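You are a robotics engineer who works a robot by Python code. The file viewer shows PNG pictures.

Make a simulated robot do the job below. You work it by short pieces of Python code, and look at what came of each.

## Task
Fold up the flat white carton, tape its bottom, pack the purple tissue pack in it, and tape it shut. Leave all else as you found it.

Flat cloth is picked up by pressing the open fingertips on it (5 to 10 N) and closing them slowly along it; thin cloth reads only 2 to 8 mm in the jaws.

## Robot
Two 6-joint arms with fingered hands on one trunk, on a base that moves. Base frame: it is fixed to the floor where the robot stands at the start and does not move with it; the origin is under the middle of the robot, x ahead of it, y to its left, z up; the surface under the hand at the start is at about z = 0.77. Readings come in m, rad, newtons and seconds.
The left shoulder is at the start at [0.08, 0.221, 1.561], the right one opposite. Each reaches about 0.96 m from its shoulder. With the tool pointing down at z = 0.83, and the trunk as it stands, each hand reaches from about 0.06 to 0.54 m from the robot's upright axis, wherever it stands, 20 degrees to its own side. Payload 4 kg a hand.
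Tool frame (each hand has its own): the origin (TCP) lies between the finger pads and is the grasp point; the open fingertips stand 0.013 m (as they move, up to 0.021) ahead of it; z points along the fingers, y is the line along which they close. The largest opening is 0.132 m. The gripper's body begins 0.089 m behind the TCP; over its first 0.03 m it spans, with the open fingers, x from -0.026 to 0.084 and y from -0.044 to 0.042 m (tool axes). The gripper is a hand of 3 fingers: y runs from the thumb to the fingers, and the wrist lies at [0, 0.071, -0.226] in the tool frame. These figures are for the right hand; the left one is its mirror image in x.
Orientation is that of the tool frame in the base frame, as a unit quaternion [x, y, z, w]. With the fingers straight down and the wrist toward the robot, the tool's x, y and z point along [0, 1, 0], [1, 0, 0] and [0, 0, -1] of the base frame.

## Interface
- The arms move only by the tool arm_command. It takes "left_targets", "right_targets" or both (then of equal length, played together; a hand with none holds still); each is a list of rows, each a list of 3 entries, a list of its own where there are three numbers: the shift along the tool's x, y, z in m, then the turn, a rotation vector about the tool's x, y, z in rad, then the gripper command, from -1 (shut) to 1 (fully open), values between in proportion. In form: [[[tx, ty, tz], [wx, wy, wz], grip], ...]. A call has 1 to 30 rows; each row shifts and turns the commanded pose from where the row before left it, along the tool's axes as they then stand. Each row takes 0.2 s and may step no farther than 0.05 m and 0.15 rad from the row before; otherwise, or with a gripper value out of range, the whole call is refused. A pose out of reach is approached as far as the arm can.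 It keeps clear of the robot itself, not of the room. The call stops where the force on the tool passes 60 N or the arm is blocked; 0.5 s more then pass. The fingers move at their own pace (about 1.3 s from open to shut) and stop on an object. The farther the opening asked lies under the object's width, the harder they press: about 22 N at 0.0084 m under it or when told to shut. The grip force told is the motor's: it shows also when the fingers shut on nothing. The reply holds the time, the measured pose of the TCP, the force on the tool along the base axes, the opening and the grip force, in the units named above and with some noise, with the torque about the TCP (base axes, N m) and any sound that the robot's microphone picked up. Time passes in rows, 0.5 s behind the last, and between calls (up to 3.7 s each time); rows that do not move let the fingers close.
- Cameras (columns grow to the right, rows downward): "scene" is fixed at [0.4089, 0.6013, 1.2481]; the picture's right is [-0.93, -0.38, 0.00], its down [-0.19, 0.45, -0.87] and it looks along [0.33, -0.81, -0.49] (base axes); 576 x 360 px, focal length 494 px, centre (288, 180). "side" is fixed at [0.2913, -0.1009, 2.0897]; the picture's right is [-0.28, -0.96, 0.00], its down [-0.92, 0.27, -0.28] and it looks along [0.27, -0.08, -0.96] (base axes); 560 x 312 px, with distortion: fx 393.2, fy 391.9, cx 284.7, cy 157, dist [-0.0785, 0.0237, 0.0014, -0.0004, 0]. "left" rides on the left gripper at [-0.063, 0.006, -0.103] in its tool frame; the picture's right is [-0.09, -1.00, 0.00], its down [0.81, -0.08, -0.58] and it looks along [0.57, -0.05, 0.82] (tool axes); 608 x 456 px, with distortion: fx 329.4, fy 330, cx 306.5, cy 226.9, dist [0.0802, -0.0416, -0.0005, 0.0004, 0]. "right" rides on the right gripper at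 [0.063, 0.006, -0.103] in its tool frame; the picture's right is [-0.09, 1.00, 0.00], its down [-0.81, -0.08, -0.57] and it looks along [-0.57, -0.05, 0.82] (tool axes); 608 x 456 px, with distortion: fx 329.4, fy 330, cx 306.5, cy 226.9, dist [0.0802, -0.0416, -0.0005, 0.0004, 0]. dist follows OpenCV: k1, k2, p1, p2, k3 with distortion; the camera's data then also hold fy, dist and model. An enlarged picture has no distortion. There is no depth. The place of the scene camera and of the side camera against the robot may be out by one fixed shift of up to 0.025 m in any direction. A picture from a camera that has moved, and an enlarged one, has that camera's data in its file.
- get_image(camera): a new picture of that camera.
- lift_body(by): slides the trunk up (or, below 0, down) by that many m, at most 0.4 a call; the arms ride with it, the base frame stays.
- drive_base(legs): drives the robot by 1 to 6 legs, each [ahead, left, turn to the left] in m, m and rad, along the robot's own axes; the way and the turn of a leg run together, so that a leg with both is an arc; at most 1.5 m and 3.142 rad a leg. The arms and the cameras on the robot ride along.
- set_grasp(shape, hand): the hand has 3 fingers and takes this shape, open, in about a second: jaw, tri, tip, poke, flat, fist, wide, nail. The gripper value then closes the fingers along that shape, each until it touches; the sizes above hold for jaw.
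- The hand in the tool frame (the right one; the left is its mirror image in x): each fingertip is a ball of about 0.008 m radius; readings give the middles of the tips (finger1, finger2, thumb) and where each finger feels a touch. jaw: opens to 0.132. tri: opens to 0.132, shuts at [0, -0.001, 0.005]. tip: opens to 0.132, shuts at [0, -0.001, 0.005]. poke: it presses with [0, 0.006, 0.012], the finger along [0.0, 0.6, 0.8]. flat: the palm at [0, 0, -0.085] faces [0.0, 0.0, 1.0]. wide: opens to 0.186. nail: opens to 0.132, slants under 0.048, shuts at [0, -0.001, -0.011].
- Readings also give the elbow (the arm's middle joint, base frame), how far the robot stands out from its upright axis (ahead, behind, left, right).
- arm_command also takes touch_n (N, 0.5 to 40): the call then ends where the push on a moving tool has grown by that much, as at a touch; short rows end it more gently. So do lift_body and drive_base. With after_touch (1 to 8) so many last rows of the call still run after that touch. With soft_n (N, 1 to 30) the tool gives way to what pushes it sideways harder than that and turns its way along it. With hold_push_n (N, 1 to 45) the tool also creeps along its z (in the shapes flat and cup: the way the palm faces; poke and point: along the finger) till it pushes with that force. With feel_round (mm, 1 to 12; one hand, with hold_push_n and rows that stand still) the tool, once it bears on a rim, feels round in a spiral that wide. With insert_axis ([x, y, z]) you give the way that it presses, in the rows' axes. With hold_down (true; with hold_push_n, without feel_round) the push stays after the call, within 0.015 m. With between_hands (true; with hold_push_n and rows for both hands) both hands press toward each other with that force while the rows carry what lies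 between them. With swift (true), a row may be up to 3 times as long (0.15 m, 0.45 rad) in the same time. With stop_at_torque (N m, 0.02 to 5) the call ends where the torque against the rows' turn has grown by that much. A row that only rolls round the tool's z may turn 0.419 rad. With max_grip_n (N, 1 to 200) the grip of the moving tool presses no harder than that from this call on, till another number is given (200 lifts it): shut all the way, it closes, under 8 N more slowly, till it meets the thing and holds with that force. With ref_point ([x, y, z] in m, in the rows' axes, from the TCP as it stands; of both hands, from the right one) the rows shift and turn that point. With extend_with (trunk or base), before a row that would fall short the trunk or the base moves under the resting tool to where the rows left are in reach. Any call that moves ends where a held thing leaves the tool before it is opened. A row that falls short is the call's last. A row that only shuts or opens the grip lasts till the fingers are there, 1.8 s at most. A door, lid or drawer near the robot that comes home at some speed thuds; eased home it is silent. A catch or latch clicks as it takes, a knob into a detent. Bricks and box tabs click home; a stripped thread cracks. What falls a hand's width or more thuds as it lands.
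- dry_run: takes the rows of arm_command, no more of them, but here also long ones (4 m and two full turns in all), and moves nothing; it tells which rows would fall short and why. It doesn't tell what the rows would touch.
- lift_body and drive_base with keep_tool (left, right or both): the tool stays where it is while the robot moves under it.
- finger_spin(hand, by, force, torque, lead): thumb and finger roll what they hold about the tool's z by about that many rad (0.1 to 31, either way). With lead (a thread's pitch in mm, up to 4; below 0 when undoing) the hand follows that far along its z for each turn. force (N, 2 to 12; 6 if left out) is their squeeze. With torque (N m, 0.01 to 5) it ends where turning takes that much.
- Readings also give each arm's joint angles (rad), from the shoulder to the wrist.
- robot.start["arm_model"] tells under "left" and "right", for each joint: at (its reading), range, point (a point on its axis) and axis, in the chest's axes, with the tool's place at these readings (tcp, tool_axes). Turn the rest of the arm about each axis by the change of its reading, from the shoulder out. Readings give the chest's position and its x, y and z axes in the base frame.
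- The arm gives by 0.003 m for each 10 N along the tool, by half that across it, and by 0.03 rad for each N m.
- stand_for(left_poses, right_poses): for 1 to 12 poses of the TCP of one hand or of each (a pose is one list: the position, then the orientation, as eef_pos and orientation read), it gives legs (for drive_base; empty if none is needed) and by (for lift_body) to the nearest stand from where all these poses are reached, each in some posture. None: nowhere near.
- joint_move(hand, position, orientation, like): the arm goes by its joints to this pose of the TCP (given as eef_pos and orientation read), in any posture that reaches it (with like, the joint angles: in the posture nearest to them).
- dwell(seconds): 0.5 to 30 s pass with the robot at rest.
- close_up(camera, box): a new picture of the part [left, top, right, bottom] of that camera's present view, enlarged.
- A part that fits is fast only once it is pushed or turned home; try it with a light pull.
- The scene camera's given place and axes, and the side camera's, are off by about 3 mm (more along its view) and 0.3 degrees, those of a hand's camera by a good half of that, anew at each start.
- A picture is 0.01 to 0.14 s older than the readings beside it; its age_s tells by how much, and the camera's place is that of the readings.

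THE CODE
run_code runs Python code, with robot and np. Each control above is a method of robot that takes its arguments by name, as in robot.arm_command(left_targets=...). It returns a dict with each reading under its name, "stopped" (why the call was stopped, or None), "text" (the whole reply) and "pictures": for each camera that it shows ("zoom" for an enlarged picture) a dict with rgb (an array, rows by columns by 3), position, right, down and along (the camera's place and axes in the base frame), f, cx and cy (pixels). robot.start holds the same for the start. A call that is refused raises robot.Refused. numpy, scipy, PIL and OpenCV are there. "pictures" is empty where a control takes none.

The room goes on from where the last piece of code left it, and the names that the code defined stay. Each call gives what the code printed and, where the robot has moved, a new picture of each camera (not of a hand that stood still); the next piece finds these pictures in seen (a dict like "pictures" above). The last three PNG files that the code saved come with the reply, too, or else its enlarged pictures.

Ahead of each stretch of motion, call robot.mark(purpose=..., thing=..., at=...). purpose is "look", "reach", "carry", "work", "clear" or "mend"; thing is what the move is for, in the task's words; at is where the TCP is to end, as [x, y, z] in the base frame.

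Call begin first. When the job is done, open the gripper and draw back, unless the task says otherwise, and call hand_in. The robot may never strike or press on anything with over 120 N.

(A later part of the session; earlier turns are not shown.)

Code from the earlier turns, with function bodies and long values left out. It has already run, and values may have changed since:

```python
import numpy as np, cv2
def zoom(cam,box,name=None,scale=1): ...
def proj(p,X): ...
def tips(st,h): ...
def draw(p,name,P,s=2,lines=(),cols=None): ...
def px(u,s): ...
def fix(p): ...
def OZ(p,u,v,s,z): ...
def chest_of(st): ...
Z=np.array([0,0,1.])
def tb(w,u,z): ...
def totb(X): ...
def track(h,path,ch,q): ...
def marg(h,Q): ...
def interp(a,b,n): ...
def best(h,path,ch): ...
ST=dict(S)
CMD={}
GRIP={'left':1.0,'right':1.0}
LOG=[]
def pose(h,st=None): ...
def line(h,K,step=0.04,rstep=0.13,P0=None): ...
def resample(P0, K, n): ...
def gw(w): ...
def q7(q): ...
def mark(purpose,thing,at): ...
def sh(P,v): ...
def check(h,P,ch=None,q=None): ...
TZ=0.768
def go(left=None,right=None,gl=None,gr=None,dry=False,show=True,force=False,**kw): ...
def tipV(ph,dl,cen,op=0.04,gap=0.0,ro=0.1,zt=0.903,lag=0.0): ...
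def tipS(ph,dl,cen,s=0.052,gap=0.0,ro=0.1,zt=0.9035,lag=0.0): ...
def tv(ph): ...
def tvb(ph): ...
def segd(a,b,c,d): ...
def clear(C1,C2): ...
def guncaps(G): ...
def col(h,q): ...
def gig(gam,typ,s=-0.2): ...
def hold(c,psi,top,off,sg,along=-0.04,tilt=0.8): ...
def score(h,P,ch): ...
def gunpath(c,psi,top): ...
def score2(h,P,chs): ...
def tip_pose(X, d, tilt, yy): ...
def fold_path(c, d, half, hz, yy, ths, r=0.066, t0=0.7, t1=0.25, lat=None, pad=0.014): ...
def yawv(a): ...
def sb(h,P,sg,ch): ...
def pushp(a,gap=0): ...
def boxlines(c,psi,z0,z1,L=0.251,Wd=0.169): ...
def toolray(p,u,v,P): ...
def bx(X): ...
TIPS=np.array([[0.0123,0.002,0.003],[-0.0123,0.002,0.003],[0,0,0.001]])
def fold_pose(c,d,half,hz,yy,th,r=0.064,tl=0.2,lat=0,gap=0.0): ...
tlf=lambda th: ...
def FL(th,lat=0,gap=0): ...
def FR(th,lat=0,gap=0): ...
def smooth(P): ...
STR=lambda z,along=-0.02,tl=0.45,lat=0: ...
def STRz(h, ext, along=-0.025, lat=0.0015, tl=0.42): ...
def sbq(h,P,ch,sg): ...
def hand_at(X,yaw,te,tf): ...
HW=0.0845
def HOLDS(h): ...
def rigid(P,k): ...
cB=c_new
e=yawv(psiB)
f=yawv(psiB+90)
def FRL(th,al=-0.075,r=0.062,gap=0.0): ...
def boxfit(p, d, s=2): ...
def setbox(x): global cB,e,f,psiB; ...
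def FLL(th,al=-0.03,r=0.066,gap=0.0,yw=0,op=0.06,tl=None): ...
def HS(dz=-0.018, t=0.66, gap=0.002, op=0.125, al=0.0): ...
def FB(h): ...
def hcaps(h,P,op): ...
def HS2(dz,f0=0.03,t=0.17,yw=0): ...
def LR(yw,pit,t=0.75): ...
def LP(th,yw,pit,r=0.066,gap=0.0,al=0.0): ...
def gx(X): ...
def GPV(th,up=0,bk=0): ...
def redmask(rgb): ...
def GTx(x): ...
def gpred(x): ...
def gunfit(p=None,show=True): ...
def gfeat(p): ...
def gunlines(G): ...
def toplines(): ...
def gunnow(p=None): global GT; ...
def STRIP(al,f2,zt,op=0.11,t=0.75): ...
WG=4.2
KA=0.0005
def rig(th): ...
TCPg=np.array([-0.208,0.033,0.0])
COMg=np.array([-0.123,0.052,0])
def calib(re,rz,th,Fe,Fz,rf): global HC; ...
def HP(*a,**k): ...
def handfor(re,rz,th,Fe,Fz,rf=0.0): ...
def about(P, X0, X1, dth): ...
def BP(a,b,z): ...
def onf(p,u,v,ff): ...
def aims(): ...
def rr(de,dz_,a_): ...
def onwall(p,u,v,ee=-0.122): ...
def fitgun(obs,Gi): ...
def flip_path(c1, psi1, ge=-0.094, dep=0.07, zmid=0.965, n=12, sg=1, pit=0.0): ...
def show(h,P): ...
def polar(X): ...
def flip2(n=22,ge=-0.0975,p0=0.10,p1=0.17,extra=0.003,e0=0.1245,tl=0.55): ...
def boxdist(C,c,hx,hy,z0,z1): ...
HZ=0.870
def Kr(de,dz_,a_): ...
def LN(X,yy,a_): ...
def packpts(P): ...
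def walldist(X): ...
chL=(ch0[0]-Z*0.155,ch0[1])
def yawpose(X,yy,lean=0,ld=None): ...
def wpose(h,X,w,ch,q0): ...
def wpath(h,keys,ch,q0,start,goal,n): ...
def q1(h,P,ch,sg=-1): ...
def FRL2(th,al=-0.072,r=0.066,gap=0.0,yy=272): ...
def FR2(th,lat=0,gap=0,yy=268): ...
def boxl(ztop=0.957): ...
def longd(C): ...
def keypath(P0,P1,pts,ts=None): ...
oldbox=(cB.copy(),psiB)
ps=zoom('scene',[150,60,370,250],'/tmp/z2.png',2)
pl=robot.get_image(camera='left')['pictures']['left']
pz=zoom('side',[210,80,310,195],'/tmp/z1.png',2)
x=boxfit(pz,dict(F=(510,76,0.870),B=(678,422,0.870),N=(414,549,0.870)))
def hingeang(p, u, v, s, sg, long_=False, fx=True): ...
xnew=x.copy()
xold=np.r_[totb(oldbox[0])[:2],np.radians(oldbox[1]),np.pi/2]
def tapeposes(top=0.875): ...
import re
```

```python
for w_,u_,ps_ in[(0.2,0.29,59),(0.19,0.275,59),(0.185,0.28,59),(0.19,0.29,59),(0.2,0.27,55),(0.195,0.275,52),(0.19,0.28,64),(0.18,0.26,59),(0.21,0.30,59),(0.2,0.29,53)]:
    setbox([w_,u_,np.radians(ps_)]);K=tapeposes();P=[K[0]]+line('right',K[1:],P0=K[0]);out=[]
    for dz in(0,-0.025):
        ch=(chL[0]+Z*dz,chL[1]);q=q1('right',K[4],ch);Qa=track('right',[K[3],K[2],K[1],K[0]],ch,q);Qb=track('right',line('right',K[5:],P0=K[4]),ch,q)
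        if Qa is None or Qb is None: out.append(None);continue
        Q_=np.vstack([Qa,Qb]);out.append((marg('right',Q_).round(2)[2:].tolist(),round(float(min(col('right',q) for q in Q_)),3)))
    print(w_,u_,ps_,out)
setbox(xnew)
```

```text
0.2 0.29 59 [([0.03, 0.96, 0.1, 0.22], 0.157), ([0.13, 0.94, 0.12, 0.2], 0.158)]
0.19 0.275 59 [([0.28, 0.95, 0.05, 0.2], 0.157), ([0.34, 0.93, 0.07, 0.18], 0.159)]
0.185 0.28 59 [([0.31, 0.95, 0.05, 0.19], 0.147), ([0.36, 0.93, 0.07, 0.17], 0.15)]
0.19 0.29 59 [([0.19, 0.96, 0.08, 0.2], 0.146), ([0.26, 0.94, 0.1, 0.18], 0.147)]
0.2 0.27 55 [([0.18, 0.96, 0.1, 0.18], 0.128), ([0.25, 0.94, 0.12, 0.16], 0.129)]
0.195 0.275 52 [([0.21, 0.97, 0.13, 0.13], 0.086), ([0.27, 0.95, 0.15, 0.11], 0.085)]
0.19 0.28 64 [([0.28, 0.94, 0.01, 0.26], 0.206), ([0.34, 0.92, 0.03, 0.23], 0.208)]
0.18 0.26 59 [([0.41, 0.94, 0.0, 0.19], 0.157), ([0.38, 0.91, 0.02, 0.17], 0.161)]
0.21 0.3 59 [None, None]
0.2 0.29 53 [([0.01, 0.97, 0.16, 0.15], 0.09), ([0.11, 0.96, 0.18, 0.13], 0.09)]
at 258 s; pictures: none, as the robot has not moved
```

```python
xt=np.array([0.193,0.278,np.radians(58.5)])
def boxmove(P,xa,xb,t_):
    ca=tb(xa[0],xa[1],TZ);xm=np.array(xa[:3])*(1-t_)+np.array(xb[:3])*t_;cb=tb(xm[0],xm[1],TZ);R=Rz(xm[2]-xa[2]);return cb+R@(P[0]-ca),R@P[1]
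PL=[boxmove(CMD['left'],xnew,xt,t_) for t_ in(0.07,0.2,0.36,0.52,0.68,0.83,0.94,1.0)]
check('left',PL);print(clear(hcaps('left',PL[-1],0.17),hcaps('right',CMD['right'],0)))
mark('mend','white carton',PL[-1][0])
r=go(left=PL);print(FB('left'))
pz=zoom('side',[200,80,310,200],'/tmp/z1.png',2)
```

```text
left margins [1.5  1.36 0.88 0.29 0.33 1.45] maxstep 0.06 end [-0.37  0.23  1.66 -2.57  1.43 -1.23]
0.050891337066595765
t 259.7 stopped: None
   | left_touch: [-, -, [0.0007, -0.0997, -0.007]]
   | left joints allow a turn about the tool's z of: [0.873, -0.524]
  left tb [0.1926 0.2452 0.9179] err [-1.3 -0.8  1.9] rot [ 0.004 -0.     0.001] F [-0.1  1.3  0. ] M [ 0.05 -0.02  0.  ] w 0.1638 g 0.1 q [-0.37  0.22  1.68 -2.58  1.44 -1.22]
  right tb [0.2775 0.1622 0.9373] err [2.8 0.1 1.8] rot [ 0.    -0.01   0.001] F [ 0.7 -0.2 -1. ] M [-0.02  0.01  0.02] w 0.0 g 22.1 q [ 0.1   0.72  0.71  1.28 -1.71  1.71]
(array([0.8, 1. , 0. ]), array([ 0.02, -0.04,  0.  ]))
at 260 s; pictures: scene, left, side, z1.png
```

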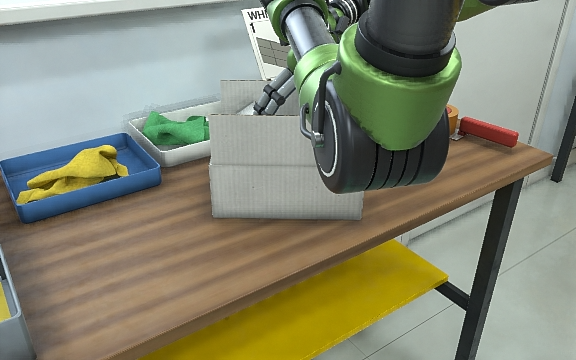

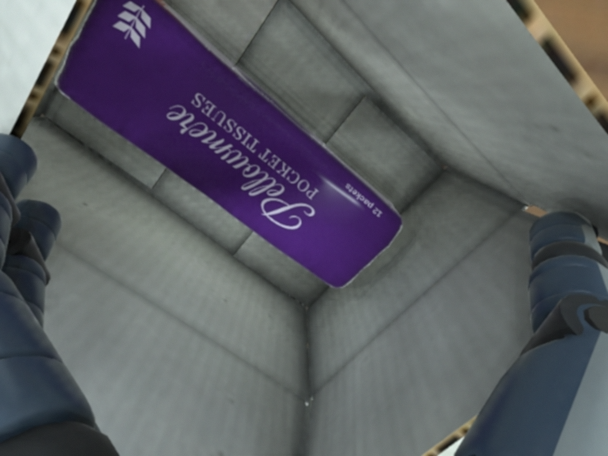

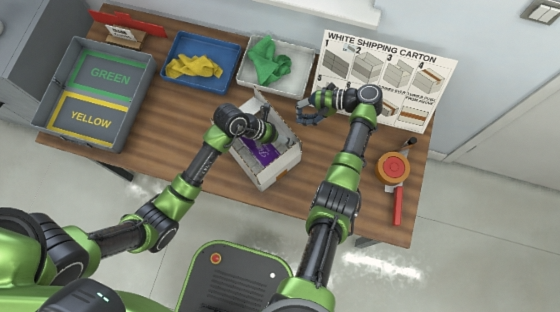

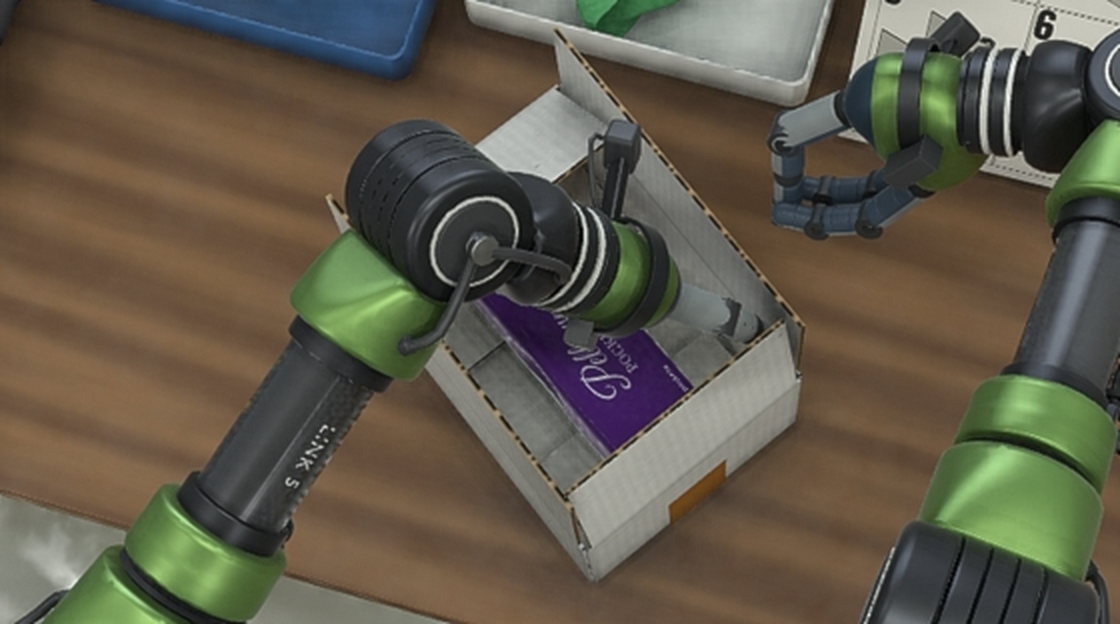

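```python
x=boxfit(pz,dict(F=(558,88,0.870),B=(799,376,0.870),N=(587,548,0.870),A=(329,196,0.957)))
setbox(x);xcur=x.copy()
print('tips',[bx(t).round(3) for t in tips(ST,'left')],'right',bx(pose('right')[0]),'left',bx(pose('left')[0]))
print('near',hingeang(pz,680,404,2,-1),'far',hingeang(pz,575,168,2,1))
print('long r',hingeang(pz,700,203,2,-1,True),'long l',hingeang(pz,500,417,2,1,True))
K=tapeposes();ch=chest_of(ST);q=q1('right',K[4],ch);Qa=track('right',[K[3],K[2],K[1],K[0]],ch,q);Qb=track('right',line('right',K[5:],P0=K[4]),ch,q);Q_=np.vstack([Qa,Qb]);print(marg('right',Q_).round(2),min(col('right',q) for q in Q_))
print((np.array([e,f,Z])@CMD['left'][1]).round(2))
for i,l in enumerate(LOG):
    w_=re.search(r'left_gripper_width: (.*)',l);c=re.search(r'clock: (.*)',l)
    if 14<i<42 and w_:
        g=lambda k:re.search(k+r': (.*)',l).group(1)
        print(i,c.group(1),totb(np.array(eval(g('left_eef_pos')))),w_.group(1),g('left_contact_force'),totb(np.array(eval(g('right_eef_pos')))),g('right_contact_force'))
```

```text
centre [0.193  0.2787] psi 54.0 phi 92.5 res 0.0016
tips [array([0.053, 0.026, 0.927]), array([0.038, 0.045, 0.922]), array([-0.103, -0.073,  0.923])] right [-0.0445 -0.1369  0.9373] left [-0.0273 -0.0194  0.9179]
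near [(0.06, np.float64(9.5)), (0.53, np.float64(9.0)), (0.65, np.float64(10.0))] far [(0.09, np.float64(52.0)), (0.43, np.float64(51.5)), (0.61, np.float64(52.5))]
long r [(0.1, np.float64(-2.0)), (0.5, np.float64(-1.5)), (0.7, np.float64(-2.5))] long l [(0.29, np.float64(-0.5)), (0.35, np.float64(-1.0)), (0.94, np.float64(0.0))]
[1.13 0.96 0.2  0.97 0.11 0.15] 0.10307895367272502
[[-0.57  0.81  0.13]
 [ 0.79  0.59 -0.18]
 [-0.23  0.   -0.97]]
15 46.3 [0.1962 0.396  0.8928] 0.1847 [1.3, 1.9, -1.3] [0.1393 0.2111 0.8953] [-1.8, -1.3, -0.4]
16 49.4 [0.2097 0.3558 0.8931] 0.1847 [0.7, 7.1, -0.5] [0.1391 0.2586 0.8954] [-1.6, -8.2, -0.9]
17 51.0 [0.2142 0.3769 0.8937] 0.1843 [0.2, 0.1, -0.8] [0.1392 0.2394 0.8943] [0.0, -1.2, -0.6]
18 54.7 [0.2279 0.4597 0.903 ] 0.0443 [2.4, 2.7, -0.4] [0.1366 0.1613 0.9041] [-2.1, -2.2, 0.7]
19 58.6 [0.2281 0.4582 0.9031] 0.0478 [1.1, 0.2, -0.9] [0.1367 0.1608 0.9046] [-1.2, -1.5, 0.0]
20 63.3 [0.1878 0.3836 0.9034] 0.0811 [4.5, 2.9, 0.0] [0.1679 0.2177 0.9049] [-4.6, -4.1, 0.5]
21 66.5 [0.1952 0.4226 0.9028] 0.0813 [0.2, 0.3, 0.3] [0.1612 0.1769 0.9039] [0.6, -1.6, 0.4]
22 71.6 [0.0604 0.2725 0.8966] 0.0002 [0.1, -0.1, -0.1] [0.0044 0.0217 0.9656] [-0.5, -0.4, -0.9]
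23 76.2 [0.1282 0.4304 0.9885] 0.0002 [-0.4, -0.1, -0.2] [0.0042 0.0222 0.9656] [-0.1, -0.5, 1.1]
24 78.2 [0.1315 0.4314 1.0926] 0.0002 [-0.9, 0.5, -0.3] [0.0057 0.0234 1.0696] [0.5, 0.2, 0.2]
25 80.3 [0.2147 0.5226 1.0931] 0.0002 [-0.1, -0.2, -0.1] [0.0864 0.1141 1.0703] [-0.2, -0.1, -0.1]
26 82.9 [0.2469 0.4256 1.0208] 0.0002 [1.2, 0.4, 0.6] [0.1841 0.1183 1.0207] [-0.1, -0.5, 0.5]
27 90.9 [0.2378 0.3304 0.9484] 0.0002 [-0.2, -0.4, 3.1] [0.1912 0.2179 0.9483] [-0.6, 0.7, 3.4]
28 94.2 [0.2201 0.278  1.0863] 0.186 [0.1, 0.6, -0.6] [0.1379 0.0987 1.0816] [0.1, -0.5, -0.5]
29 97.7 [0.2423 0.326  0.9691] 0.0812 [-0.7, 1.0, 2.7] [0.1942 0.2239 0.9688] [-0.5, -0.4, 1.6]
30 100.9 [0.244  0.3332 0.9221] 0.0019 [-2.3, 1.0, 1.9] [0.1908 0.2162 0.9201] [2.6, -0.6, 2.6]
31 104.2 [0.2185 0.2792 1.077 ] 0.1847 [-0.6, -0.3, 0.4] [0.1372 0.0994 1.0826] [0.0, -0.4, -0.5]
32 106.3 [0.2057 0.247  1.0165] 0.1836 [-0.5, -0.1, 14.9] [0.1367 0.0993 1.0827] [0.1, -0.5, -0.4]
33 108.8 [0.2033 0.2479 1.022 ] 0.1672 [1.3, 0.4, 1.2] [0.1371 0.0997 1.0827] [0.1, 0.5, 0.1]
34 113.7 [0.1966 0.2891 0.957 ] 0.1025 [0.3, 1.1, 2.3] [0.2794 0.1493 1.0203] [0.6, -0.2, -0.6]
35 116.3 [0.196  0.289  0.9523] 0.1051 [-0.1, 0.5, 2.4] [0.2122 0.1797 0.9979] [0.1, -2.2, 1.5]
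36 120.3 [0.2213 0.27   0.9495] 0.1026 [-1.5, -0.2, 1.0] [0.2977 0.1868 1.0223] [0.8, -0.4, 0.1]
37 124.7 [0.086  0.3355 1.0186] 0.0598 [0.7, -1.1, -0.6] [0.2664 0.1923 1.0228] [0.5, -0.3, -0.2]
38 127.0 [0.1045 0.3225 1.0176] 0.0609 [0.1, 5.5, 0.4] [0.249  0.2061 1.025 ] [-0.4, -4.2, 0.4]
39 130.2 [0.2467 0.2369 0.9488] 0.1253 [-1.5, 2.0, 4.4] [0.256  0.2018 1.0278] [0.3, -1.8, -0.2]
40 132.3 [0.2467 0.2377 0.9437] 0.1238 [-0.4, 6.4, 5.5] [0.2346 0.2216 1.0255] [1.1, -6.8, 1.6]
41 133.5 [0.2466 0.2379 0.9439] 0.126 [0.0, 7.2, 4.5] [0.2363 0.222  1.0159] [1.2, -5.1, 6.7]
at 260 s; pictures: none, as the robot has not moved
```

```python
P0=CMD['left'];Pm=(BP(-0.006,0.004,0.919),HS2(0,0.02,0.23,25)[1]);Pu=(BP(-0.004,0.012,0.955),HS2(0,0.02,0.23,15)[1])
PL=interp(P0,Pm,4)+interp(Pm,Pu,2)
check('left',PL)
mark('mend','short top flaps of the carton',Pu[0])
r=go(left=PL,gl=gw(0.06));print(FB('left'),[bx(t).round(3) for t in tips(ST,'left')])
pz=zoom('side',[200,80,310,200],'/tmp/z1.png',2)
```

```text
left margins [1.52 1.36 0.82 0.32 0.22 1.48] maxstep 0.1 end [-0.25  0.25  1.74 -2.4   1.79 -1.52]
t 261.5 stopped: None
   | left joints allow a turn about the tool's z of: [0.349, -1.047]
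  left tb [0.1809 0.2827 0.9569] err [-0.   0.2  1.9] rot [-0.002 -0.003 -0.001] F [ 0.  -0.4  1.1] M [ 0.03 -0.01 -0.05] w 0.0639 g 10.8 q [-0.25  0.24  1.77 -2.4   1.79 -1.52]
  right tb [0.2775 0.1622 0.9373] err [2.8 0.1 1.8] rot [ 0.    -0.01   0.001] F [-0.4  0.4  0. ] M [-0.01 -0.03  0.  ] w 0.0 g 22.2 q [ 0.1   0.72  0.71  1.28 -1.71  1.71]
(array([-0.3, -0.3,  1.1]), array([ 0.01, -0.03, -0.05])) [array([0.038, 0.01 , 0.955]), array([0.033, 0.033, 0.949]), array([-0.044,  0.001,  0.954])]
at 262 s; pictures: scene, left, side, z1.png
```

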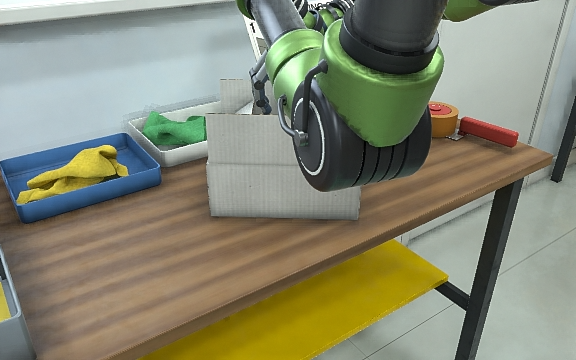

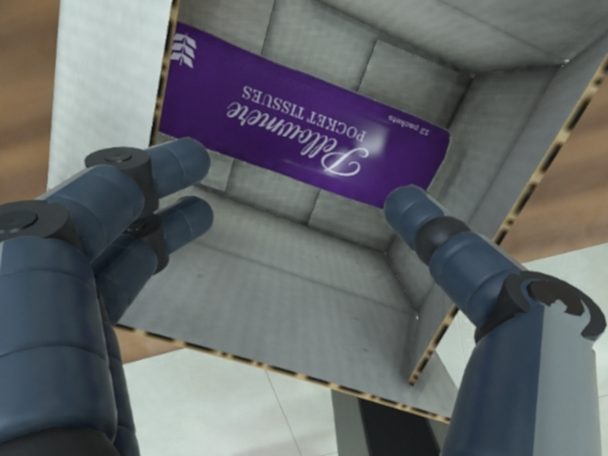

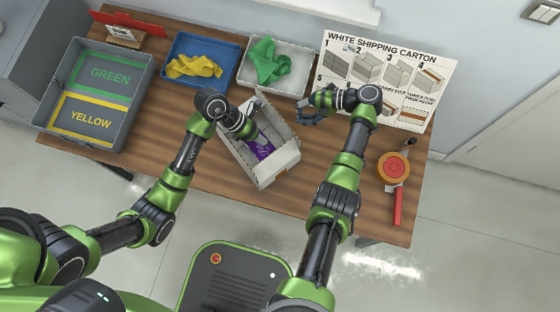

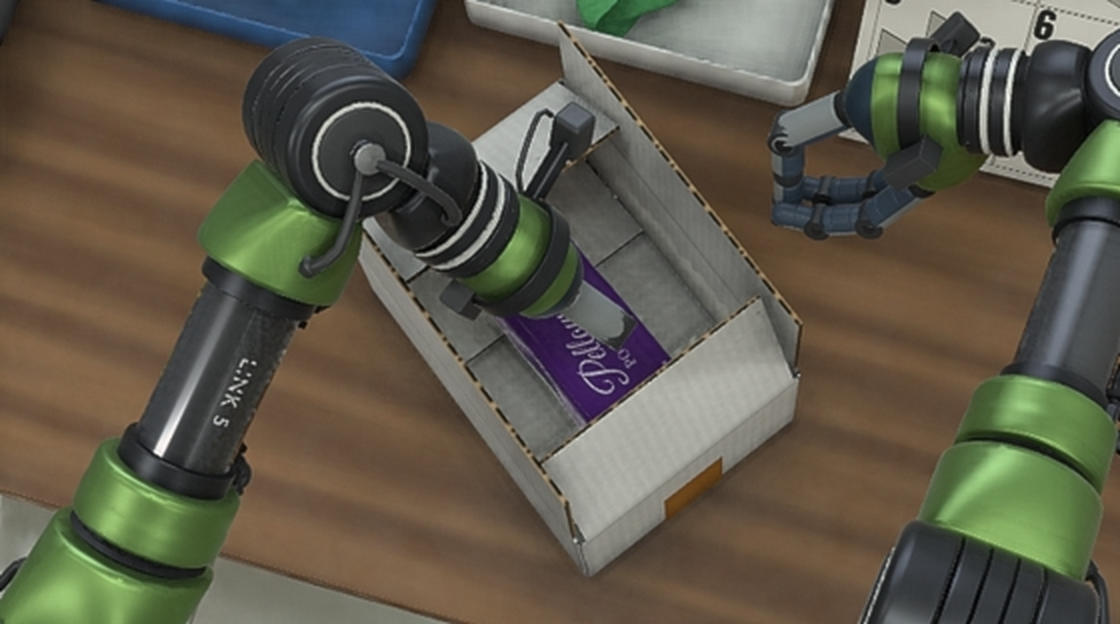

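```python
x=boxfit(pz,dict(F=(561,81,0.870),B=(797,376,0.870),N=(580,541,0.870)))
setbox(x);xcur=x.copy()
print('tips',[bx(t).round(3) for t in tips(ST,'left')],'right',bx(pose('right')[0]),'left',bx(pose('left')[0]))
print('near',hingeang(pz,650,379,2,-1),'far',hingeang(pz,600,143,2,1))
pl=seen['left'];print('near L',hingeang(pl,560,140,1,-1,fx=False),'far L',hingeang(pl,165,70,1,1,fx=False))
print('long r',hingeang(pz,700,201,2,-1,True),'long l',hingeang(pz,500,414,2,1,True))
# fingertips against opening, from the log
D=[]
for l in LOG:
    w_=re.search(r'left_gripper_width: (.*)',l);t_=re.search(r'left_fingertips: (.*)',l);s_=re.search(r'left_shape: (.*)',l)
    if w_ and t_ and 'wide' in s_.group(1): D.append((float(w_.group(1)),np.array(eval(t_.group(1)))))
D.sort(key=lambda d:d[0]);last=-1
for w_,t_ in D:
    if w_-last>0.015: print(w_,t_.round(3).tolist());last=w_
```

```text
centre [0.1969 0.2817] psi 52.9 phi 91.5 res 0.0008
tips [array([0.033, 0.012, 0.955]), array([0.028, 0.035, 0.949]), array([-0.049,  0.002,  0.954])] right [-0.0468 -0.1363  0.9373] left [-0.0088  0.0134  0.9569]
near [(0.09, np.float64(23.0)), (0.41, np.float64(23.5)), (0.59, np.float64(22.5))] far [(0.16, np.float64(51.5)), (0.37, np.float64(52.0)), (0.68, np.float64(51.0))]
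near L [(0.68, np.float64(25.5)), (1.55, np.float64(26.0)), (2.89, np.float64(25.0))] far L [(0.85, np.float64(51.0)), (0.96, np.float64(50.5)), (2.63, np.float64(51.5))]
long r [(0.3, np.float64(-1.5)), (0.31, np.float64(-2.0)), (0.9, np.float64(-1.0))] long l [(0.28, np.float64(-0.5)), (0.36, np.float64(0.0)), (0.93, np.float64(-1.0))]
0.0 [[-0.012, 0.008, 0.006], [0.012, 0.005, 0.005], [0.0, -0.006, 0.004]]
0.0443 [[-0.013, 0.027, 0.004], [0.012, 0.031, 0.005], [0.0, -0.03, 0.004]]
0.0596 [[-0.012, 0.038, 0.005], [0.011, 0.037, 0.004], [-0.0, -0.039, 0.004]]
0.0811 [[-0.012, 0.048, 0.006], [0.012, 0.048, 0.005], [0.0, -0.049, 0.004]]
0.1025 [[-0.012, 0.06, 0.005], [0.011, 0.061, 0.006], [-0.001, -0.061, 0.004]]
0.1238 [[-0.012, 0.07, 0.005], [0.012, 0.071, 0.006], [0.0, -0.071, 0.004]]
0.1638 [[-0.012, 0.091, -0.006], [0.012, 0.091, -0.006], [-0.0, -0.092, -0.006]]
0.183 [[-0.012, 0.098, -0.009], [0.012, 0.096, -0.008], [0.0, -0.096, -0.009]]
at 262 s; pictures: none, as the robot has not moved
```

```python
RH=HS2(0,0.02,0.23,13)[1]
PL=[(BP(-0.013,0.017,0.965),RH),(BP(-0.02,0.02,0.968),RH),(BP(-0.025,0.02,0.967),RH),(BP(-0.027,0.02,0.963),RH),(BP(-0.027,0.02,0.955),RH),(BP(-0.026,0.02,0.94),RH),(BP(-0.022,0.02,0.929),RH)]
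check('left',PL)
mark('reach','short top flaps of the carton',PL[-1][0])
r=go(left=PL,gl=gw(0.168));print(FB('left'),[bx(t).round(3) for t in tips(ST,'left')])
pz=zoom('side',[200,80,310,200],'/tmp/z1.png',2)
```

```text
left margins [1.59 1.37 0.77 0.46 0.16 1.41] maxstep 0.03 end [-0.27  0.21  1.72 -2.4   1.76 -1.59]
t 263.5 stopped: None
   | left joints allow a turn about the tool's z of: [0.349, -1.222]
  left tb [0.1672 0.2775 0.9304] err [-0.4  1.3  1.4] rot [-0.001 -0.002 -0.   ] F [ 0.5 -0.5  0.8] M [-0.04  0.01 -0.05] w 0.1683 g 0.1 q [-0.26  0.2   1.74 -2.4   1.77 -1.59]
  right tb [0.2775 0.1622 0.9372] err [2.8 0.1 1.7] rot [ 0.    -0.01   0.001] F [ 0.2  0.1 -0.6] M [-0.01 -0.01 -0.02] w 0.0 g 22.4 q [ 0.1   0.72  0.71  1.28 -1.71  1.71]
(array([-0.1, -0.7,  0.8]), array([-0.02,  0.04, -0.05])) [array([0.07 , 0.031, 0.94 ]), array([0.066, 0.055, 0.934]), array([-0.112,  0.002,  0.939])]
at 263 s; pictures: scene, left, side, z1.png
```

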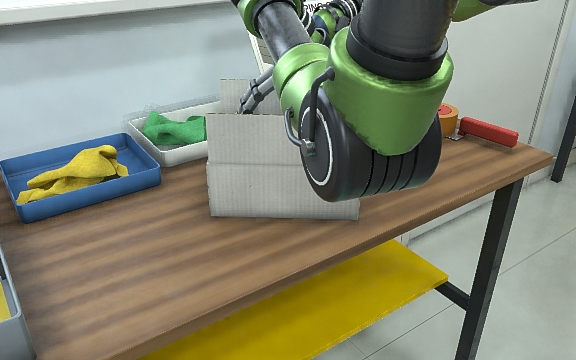

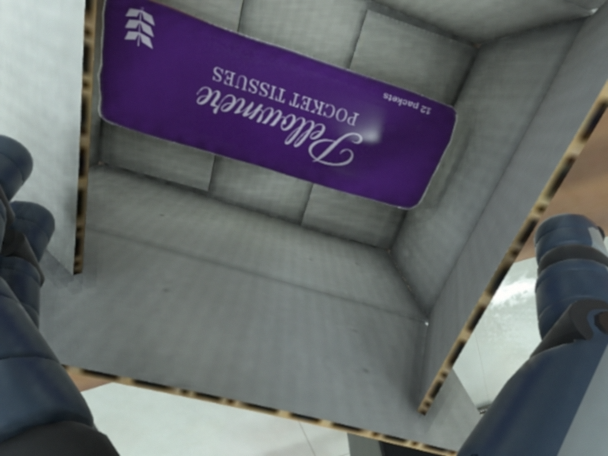

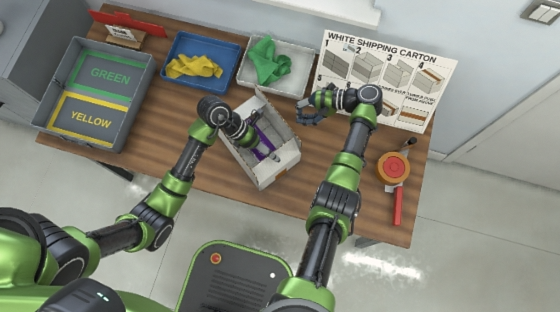

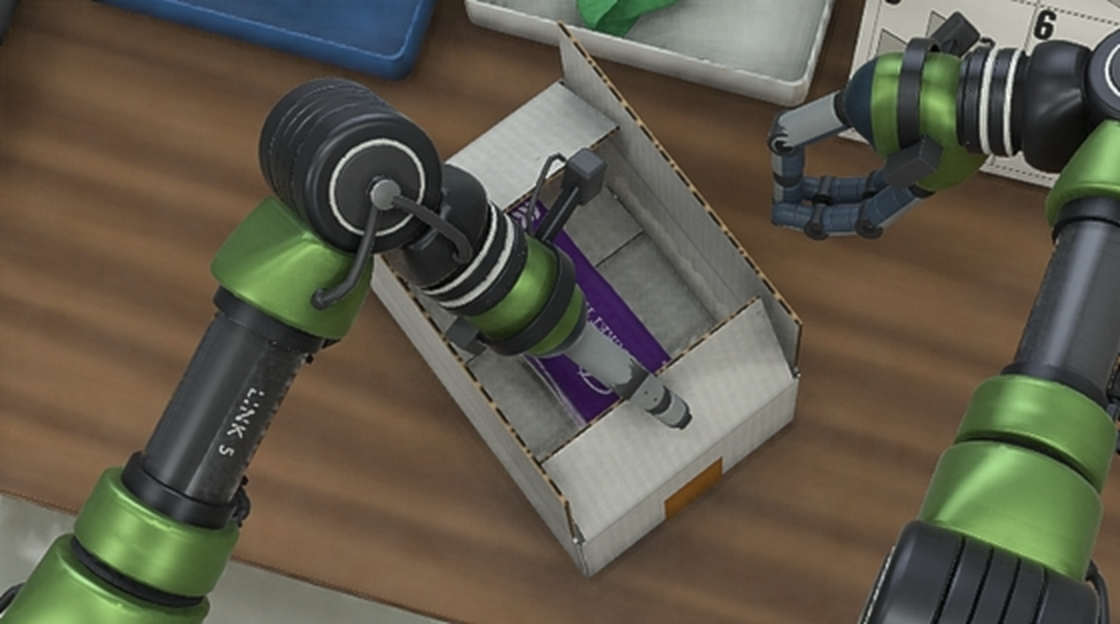

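```python
PL=[(BP(a,0.02,z),RH) for a,z in[(-0.016,0.921),(-0.009,0.911),(-0.003,0.898),(0,0.884),(0,0.872),(0,0.864),(0,0.859)]]
PR=interp(CMD['right'],FRL2(0,gap=0.012,yy=266),7)
check('left',PL);check('right',PR);print([longd(hcaps('left',a,0.168)) for a in PL])
mark('work','short top flaps of the carton',PL[-1][0])
r=go(left=PL,right=PR);print(FB('left'),FB('right'),[bx(t).round(3) for t in tips(ST,'left')])
pz=zoom('side',[200,80,310,200],'/tmp/z1.png',2)
```

```text
left margins [1.61 1.36 0.87 0.45 0.25 1.24] maxstep 0.04 end [-0.22  0.21  1.52 -2.41  1.64 -1.76]
right margins [1.74 1.46 0.32 1.54 0.25 1.27] maxstep 0.05 end [ 0.13  0.57  0.96  1.32 -1.76  1.73]
[0.011, 0.009, 0.009, 0.009, 0.004, -0.001, -0.003]
t 265.4 stopped: None
   | left_touch: [-, [0.0169, 0.0996, -0.0023], [0.0021, -0.0937, -0.001]]
   | left joints allow a turn about the tool's z of: [0.698, -1.222]
   | right joints allow a turn about the tool's z of: [1.222, -0.349]
  left tb [0.1822 0.2932 0.8653] err [ 1.2 -0.6  6.3] rot [ 0.001 -0.006  0.002] F [ 0.4  0.4 11.3] M [0.07 0.07 0.04] w 0.1674 g 1.1 q [-0.22  0.2   1.55 -2.41  1.65 -1.75]
  right tb [0.2498 0.1544 0.9392] err [3.4 0.1 2.6] rot [-0.    -0.006 -0.004] F [0.1 0.4 0. ] M [0.   0.   0.01] w 0.0 g 21.8 q [ 0.13  0.56  0.98  1.33 -1.75  1.74]
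(array([ 0.5, -0.1, 11.3]), array([ 0.1 , -0.02,  0.04])) (array([0.4, 0.2, 0. ]), array([0.  , 0.  , 0.01])) [array([0.09 , 0.029, 0.873]), array([0.088, 0.053, 0.87 ]), array([-0.091, -0.   ,  0.874])]
at 265 s; pictures: scene, right, left, side, z1.png
```

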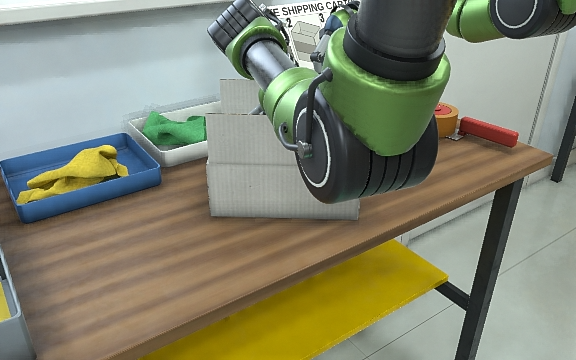

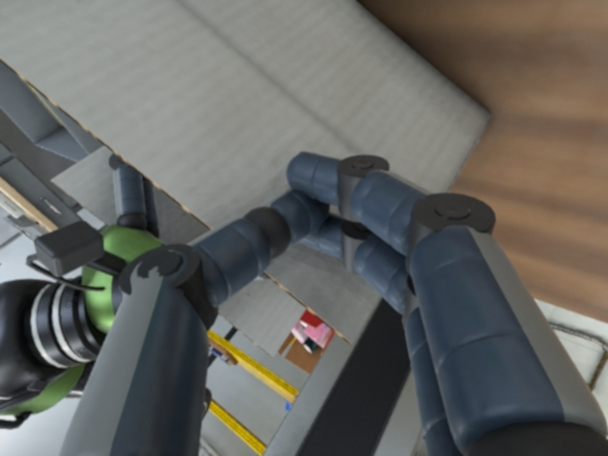

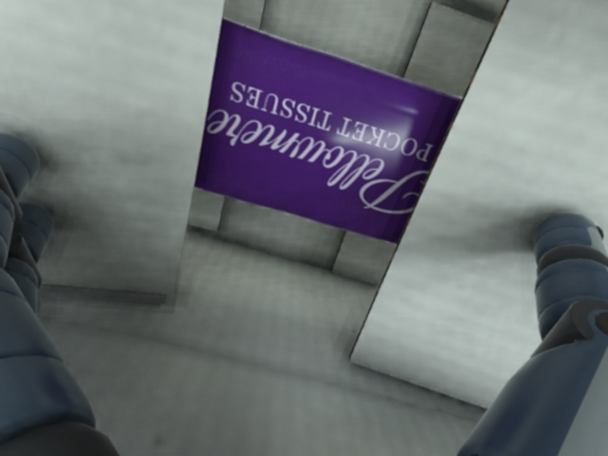

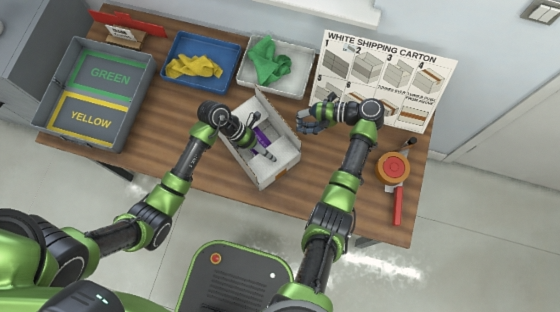

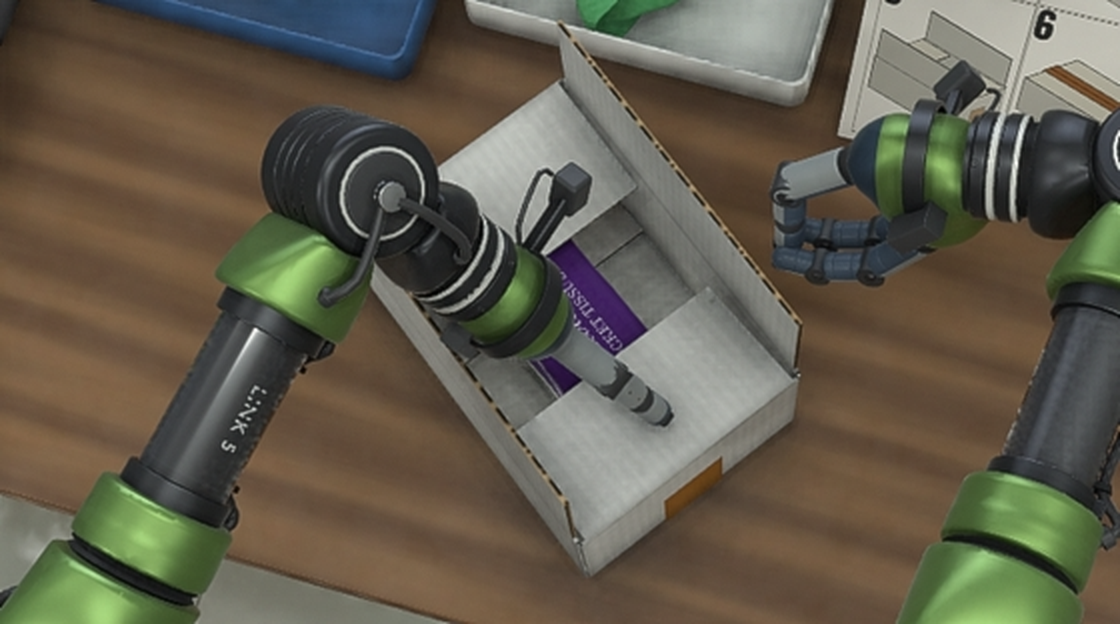

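```python
PR=[FRL2(t,yy=268) for t in(2,10,19,28,37,46,54,60)]
check('right',PR);print([round(float(clear(hcaps('right',a,0),hcaps('left',pose('left'),0.168))),3) for a in PR])
mark('work','right long top flap of the carton',PR[-1][0])
r=go(right=PR);print(FB('left'),FB('right'),[bx(t).round(3) for t in tips(ST,'right')])
pz=zoom('side',[200,80,310,200],'/tmp/z1.png',2)
```

```text
right margins [1.75 1.52 0.61 1.52 0.24 1.22] maxstep 0.05 end [ 0.06  0.37  1.19  1.34 -1.72  1.76]
[0.085, 0.076, 0.066, 0.056, 0.045, 0.035, 0.027, 0.021]
t 267.6 stopped: None
   | left_touch: [-, [0.017, 0.1012, -0.0031], [0.002, -0.0949, -0.0021]]
   | right joints allow a turn about the tool's z of: [1.047, -0.524]
  left tb [0.1818 0.2928 0.8629] err [ 0.9 -0.9  3.9] rot [ 0.001 -0.004 -0.002] F [-3.4  2.   8.6] M [ 0.13  0.06 -0.07] w 0.1687 g 1.2 q [-0.22  0.2   1.54 -2.41  1.66 -1.76]
  right tb [0.1934 0.1973 0.9158] err [ 6.2 -1.6  3.8] rot [ 0.005 -0.007 -0.007] F [ 4.  -3.9  3.4] M [0.02 0.04 0.05] w 0.0 g 22.5 q [ 0.06  0.37  1.21  1.35 -1.72  1.77]
(array([-0.5,  3.9,  8.6]), array([ 0.12, -0.07, -0.07])) (array([-0.7, -5.5,  3.4]), array([0.04, 0.  , 0.05])) [array([-0.062, -0.056,  0.91 ]), array([-0.076, -0.038,  0.916]), array([-0.069, -0.047,  0.916])]
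at 268 s; pictures: scene, right, side, z1.png
```

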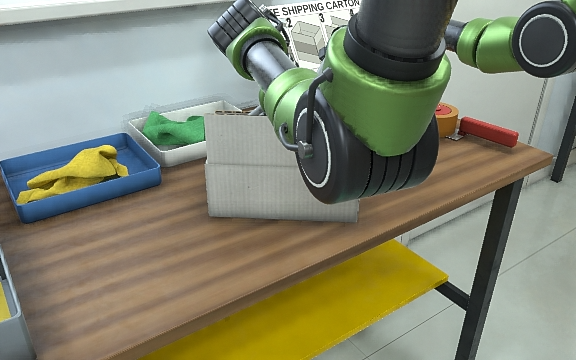

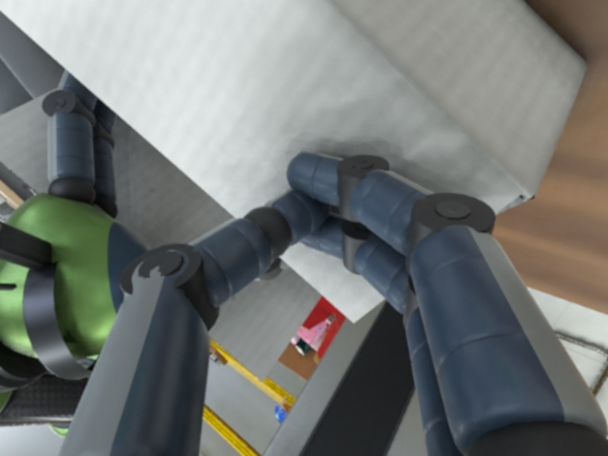

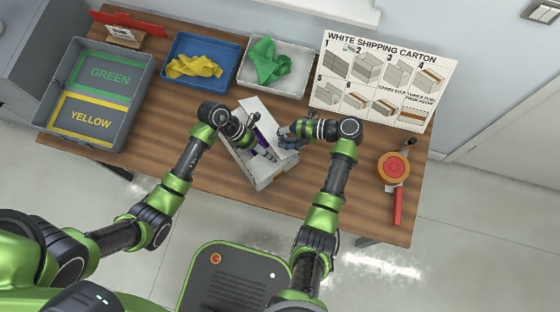

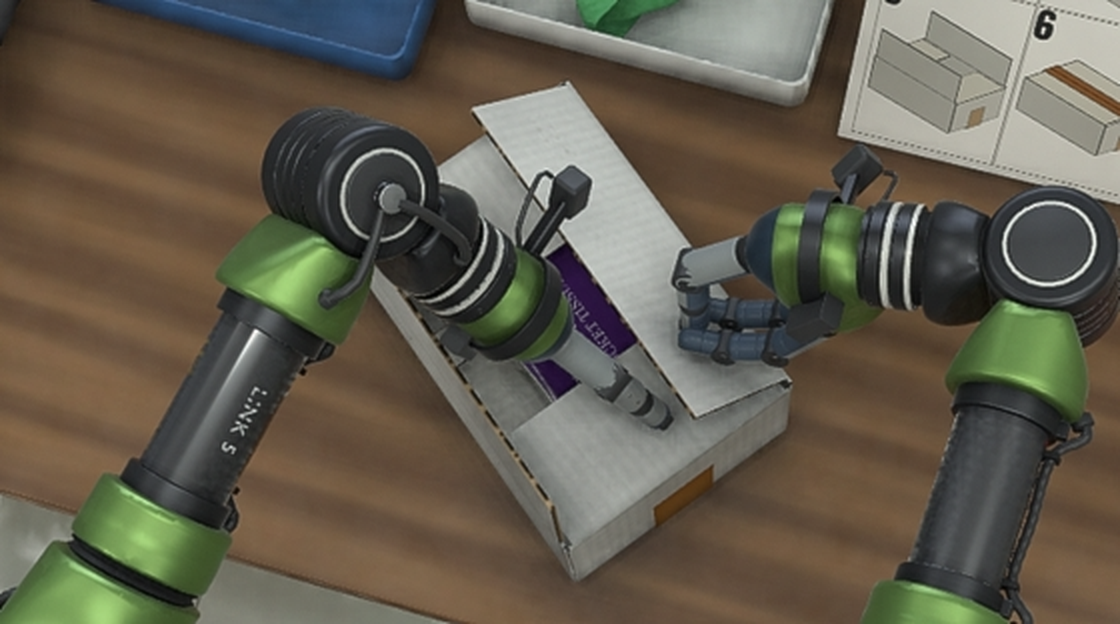

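```python
x=boxfit(pz,dict(F=(566,84,0.870),B=(790,384,0.870),N=(566,546,0.870)))
setbox(x);xcur=x.copy()
print('tips L',[bx(t).round(3) for t in tips(ST,'left')],'R',[bx(t).round(3) for t in tips(ST,'right')])
print('long r',hingeang(pz,600,283,2,-1,True),hingeang(pz,474,108,2,-1,True),'long l',hingeang(pz,500,432,2,1,True))
LP0=LP(0,0,3,0.064,0.014,-0.005);print(bx(LP0[0]),(np.array([e,f,Z])@LP0[1]).round(2),bx(CMD['left'][0]))
for i,l in enumerate(LOG):
    w_=re.search(r'left_gripper_width: (.*)',l);c=re.search(r'clock: (.*)',l)
    if 41<i<52 and w_:
        g=lambda k:re.search(k+r': (.*)',l).group(1)
        print(i,c.group(1),totb(np.array(eval(g('left_eef_pos')))),w_.group(1),g('left_contact_force'),totb(np.array(eval(g('right_eef_pos')))),g('right_contact_force'))
for nm in('KL2','PL2','K1','K2'):
    if nm in globals(): print(nm,len(globals()[nm]))
```

```text
centre [0.1944 0.2836] psi 50.9 phi 91.9 res 0.0007
tips L [array([0.089, 0.029, 0.872]), array([0.087, 0.053, 0.869]), array([-0.092, -0.007,  0.871])] R [array([-0.059, -0.061,  0.91 ]), array([-0.075, -0.044,  0.916]), array([-0.067, -0.053,  0.916])]
long r [(0.14, np.float64(51.0)), (0.31, np.float64(51.5)), (0.6, np.float64(50.5))] [(0.21, np.float64(51.0)), (0.24, np.float64(50.5)), (0.65, np.float64(51.5))] long l [(0.27, np.float64(-0.5)), (0.38, np.float64(-1.0)), (0.92, np.float64(0.0))]
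[-0.005   0.1202  0.9275] [[ 0.04  1.    0.04]
 [ 0.73 -0.   -0.68]
 [-0.68  0.05 -0.73]] [-0.0006  0.0168  0.859 ]
42 135.5 [0.1821 0.2954 0.9854] 0.1658 [-0.3, 0.7, -0.1] [0.2231 0.1753 1.0259] [0.6, 0.6, 0.2]
43 136.9 [0.1821 0.295  0.9449] 0.1663 [0.6, 0.1, 6.7] [0.2229 0.1755 1.0259] [-0.6, 0.9, 0.4]
44 139.3 [0.1836 0.2957 0.9444] 0.1663 [0.1, 3.0, 5.1] [0.1826 0.2109 1.0058] [-0.1, -3.0, 6.2]
45 142.6 [0.0984 0.366  1.0135] 0.0601 [-0.1, -0.2, 0.6] [0.1712 0.2185 0.9725] [-0.3, -1.8, 9.6]
46 144.5 [0.1322 0.3235 1.0299] 0.059 [-0.8, 5.7, 1.3] [0.1737 0.2192 0.9737] [-0.3, -4.1, 11.5]
47 147.1 [0.179  0.2813 0.9771] 0.0629 [-0.9, 0.3, 2.8] [0.1732 0.2195 0.9734] [1.1, -1.0, 10.9]
48 148.4 [0.1965 0.2842 0.9752] 0.0592 [-3.8, 2.4, 11.4] [0.1712 0.2195 0.9713] [1.2, -1.1, 10.2]
49 155.2 [0.1984 0.284  0.9756] 0.0602 [0.5, 3.1, 11.6] [ 0.1138 -0.2184  0.883 ] [-0.3, 0.5, 0.0]
50 156.6 [0.1987 0.2843 0.9755] 0.0593 [2.0, 2.5, 11.1] [ 0.1406 -0.216   0.7986] [-0.6, -0.3, 1.6]
51 159.3 [0.199  0.2845 0.9757] 0.0596 [2.8, 2.9, 12.0] [ 0.1405 -0.2162  0.7995] [1.9, 1.1, 0.1]
PL2 14
K1 2
K2 2
at 268 s; pictures: none, as the robot has not moved
```

```python
LP0=LP(0,6,5,0.064,0.016,-0.01)
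KL=[(BP(0,0.023,0.89),LR(14,0,0.23)),(BP(0,0.028,0.93),LR(14,1,0.27)),(BP(-0.002,0.04,0.965),LR(14,2,0.36)),(BP(-0.004,0.07,0.987),LR(13,3,0.5)),(BP(-0.006,0.104,0.987),LR(11,4,0.63)),(BP(-0.009,0.126,0.962),LR(8,5,0.72)),LP0]
n=13;PL=resample(CMD['left'],KL,n)
ths=[54,56,60,65,71,77,82,86,88,89,89,89,89];rs=np.interp(ths,[54,89],[0.057,0.056])
r0=bx(tips(ST,'right')[0]);print('r now',(r0[1]+HW)*np.sin(np.radians(51))+(r0[2]-HZ)*np.cos(np.radians(51)))
PR=[sh(FRL2(t,-0.072,rr,0,268),-Z*dz) for t,rr,dz in zip(ths,rs,np.interp(ths,[54,89],[0.003,0.003]))]
print([bx(P[0]).round(3) for P in (CMD['right'],PR[0],PR[3],PR[-1])])
QL=check('left',PL);QR=check('right',PR)
ops=np.clip(0.168-(np.arange(n)-1)*0.027,0.06,0.168)
def leftflapd(C):
    out=9
    for a_,b_,r_ in C:
        for t_ in np.linspace(0,1,6):
            d=bx(a_+(b_-a_)*t_);out=min(out,np.linalg.norm([max(0,abs(d[0])-0.1245),abs(d[1]-0.0855),max(0,d[2]-0.958)])-r_-0.002)
    return round(float(out),3)
print([leftflapd(hcaps('left',a,o)) for a,o in zip(PL,ops)])
print([round(float(clear(hcaps('right',a,0),hcaps('left',b,o))),3) for a,b,o in zip(PR,PL,ops)])
print([round(float(col('left',q)),2) for q in QL],[round(float(P[0][2]),3) for P in PL])
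```

```text
r now 0.043429742139302396
[array([-0.07 , -0.048,  0.912]), array([-0.072, -0.054,  0.909]), array([-0.072, -0.047,  0.901]), array([-0.072, -0.02 ,  0.883])]
left margins [1.66 0.9  0.37 0.46 0.21 0.66] maxstep 0.14 end [ 0.02 -0.25  2.07 -2.24  1.61 -2.34]
right margins [1.8  1.44 0.78 1.52 0.3  1.27] maxstep 0.08 end [ 0.02  0.28  1.25  1.33 -1.65  1.69]
[0.008, 0.004, 0.005, 0.006, 0.008, 0.008, 0.006, 0.012, 0.012, 0.011, 0.019, 0.019, 0.014]
[0.029, 0.029, 0.034, 0.041, 0.055, 0.056, 0.07, 0.085, 0.1, 0.113, 0.124, 0.119, 0.112]
[0.24, 0.24, 0.24, 0.23, 0.22, 0.21, 0.19, 0.17, 0.15, 0.12, 0.1, 0.09, 0.09] [0.879, 0.899, 0.92, 0.94, 0.959, 0.972, 0.982, 0.987, 0.987, 0.981, 0.965, 0.946, 0.926]
at 268 s; pictures: none, as the robot has not moved
```

```python
def FRL3(th,al=-0.072,r=0.06,gap=0.0,yy=268):
    te=np.interp(th,[51,85],[0.42,0.6]);tf=np.interp(th,[51,85],[0.58,0.33])
    zz=unit(-Z+e*np.tan(te)+f*np.tan(tf));R=rv(unit(np.cross(-Z,zz))*np.arccos(-zz[2]))@zy(-Z,yawv(yy))
    a=np.radians(th);u=f*np.sin(a)+Z*np.cos(a);n=-f*np.cos(a)+Z*np.sin(a)
    T=TIPS@R.T;i=1;X=np.r_[cB[:2],HZ]-f*HW+u*r+n*(0.0095+gap+(T@n)[i]-(T@n).min())+e*al
    return X-(T[i]-e*((T[i]-T.mean(0))@e)),R
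ths=[55,58,62,67,72,77,82,86,88,89,89,89,89]
PR=[sh(FRL3(t,-0.072,rr,0,268),-Z*0.004) for t,rr in zip(ths,np.interp(ths,[55,89],[0.0615,0.058]))]
print([bx(P[0]).round(3) for P in [CMD['right']]+PR[:10]])
QR=check('right',PR);print(((TIPS@PR[-1][1].T)@np.array([e,f,Z]).T).round(4))
print([round(float(clear(hcaps('right',a,0),hcaps('left',b,o))),3) for a,b,o in zip(PR,PL,ops)])
LPE=LP(88,8,6,0.063,0,-0.012);LSL=sh(LPE,e*0.016-f*0.03)
print(clear(hcaps('right',PR[-1],0),hcaps('left',LPE,0.06)),clear(hcaps('right',PR[-1],0),hcaps('left',LSL,0.06)))
check('left',[LP(t,8,6,0.065,0,-0.012) for t in range(0,90,11)]+[LSL],q=QL[-1])
```

```text
[array([-0.07 , -0.048,  0.912]), array([-0.072, -0.049,  0.911]), array([-0.072, -0.048,  0.908]), array([-0.072, -0.045,  0.905]), array([-0.072, -0.043,  0.901]), array([-0.072, -0.041,  0.897]), array([-0.072, -0.039,  0.893]), array([-0.072, -0.038,  0.888]), array([-0.072, -0.037,  0.884]), array([-0.072, -0.037,  0.882]), array([-0.072, -0.036,  0.881])]
right margins [1.81 1.3  0.84 1.52 0.32 1.28] maxstep 0.05 end [ 0.05  0.15  1.41  1.34 -1.53  1.46]
[[ 0.0074 -0.0102 -0.0022]
 [-0.0066  0.0098 -0.0049]
 [ 0.0005  0.0003 -0.0008]]
[0.025, 0.024, 0.03, 0.035, 0.047, 0.064, 0.077, 0.091, 0.106, 0.119, 0.13, 0.129, 0.124]
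0.020340733815719297 0.004353271399618991
left margins [1.67 0.92 0.47 0.56 0.44 0.72] maxstep 0.1 end [-0.19  0.05  1.66 -2.3   1.36 -2.28]
at 268 s; pictures: none, as the robot has not moved
```

```python
KL=[(BP(0,0.02,0.89),LR(12,0,0.23)),(BP(0,0.024,0.93),LR(11,1,0.26)),(BP(-0.002,0.036,0.967),LR(11,2,0.35)),(BP(-0.004,0.068,0.99),LR(11,3,0.5)),(BP(-0.006,0.104,0.989),LR(10,4,0.63)),(BP(-0.009,0.126,0.962),LR(8,5,0.72)),LP0]
PL=resample(CMD['left'],KL,13)
ths=[55,58,62,67,72,77,82,85,87,88,88,88,88]
PR=[sh(FRL3(t,-0.072,rr,0,268),-Z*0.0035) for t,rr in zip(ths,np.interp(ths,[55,88],[0.0615,0.058]))]
check('left',PL);print([leftflapd(hcaps('left',a,o)) for a,o in zip(PL,ops)])
mark('work','long top flaps of the carton',PR[-1][0])
r=go(left=PL,right=PR,gl=[GRIP['left']]*2+[gw(0.06)]);print(FB('left'),FB('right'),[bx(t).round(3) for t in tips(ST,'right')],[bx(t).round(3) for t in tips(ST,'left')])
pz=zoom('side',[200,80,310,200],'/tmp/z1.png',2)
```

```text
left margins [1.66 0.9  0.37 0.46 0.17 0.66] maxstep 0.14 end [ 0.02 -0.25  2.07 -2.24  1.61 -2.34]
[0.011, 0.011, 0.012, 0.013, 0.015, 0.014, 0.01, 0.014, 0.015, 0.013, 0.018, 0.019, 0.014]
t 270.8 stopped: None
   | right_touch: [-, [-0.013, 0.023, -0.0033], -]
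   | left joints allow a turn about the tool's z of: [0.873, -1.745]
   | right joints allow a turn about the tool's z of: [1.222, -0.873]
  left tb [0.0968 0.3483 0.9267] err [ 0.5 -2.1  0.6] rot [ 0.001 -0.002 -0.001] F [0.1 0.2 0.6] M [ 0.02 -0.03  0.  ] w 0.0598 g 0.0 q [ 0.   -0.27  2.08 -2.24  1.6  -2.34]
  right tb [0.1797 0.2043 0.8869] err [2.6 0.1 3.9] rot [-0.005 -0.002 -0.003] F [ 0.1 -3.7  6.7] M [-0.18  0.09  0.05] w 0.0 g 21.7 q [ 0.06  0.15  1.44  1.34 -1.54  1.48]
(array([0.2, 0. , 0.6]), array([-0.01, -0.03,  0.  ])) (array([-2.8, -2.4,  6.7]), array([-0.04,  0.19,  0.05])) [array([-0.063, -0.048,  0.885]), array([-0.077, -0.027,  0.883]), array([-0.071, -0.038,  0.887])] [array([0.027, 0.108, 0.934]), array([0.027, 0.126, 0.918]), array([-0.05 ,  0.109,  0.92 ])]
at 271 s; pictures: scene, right, left, side, z1.png
```

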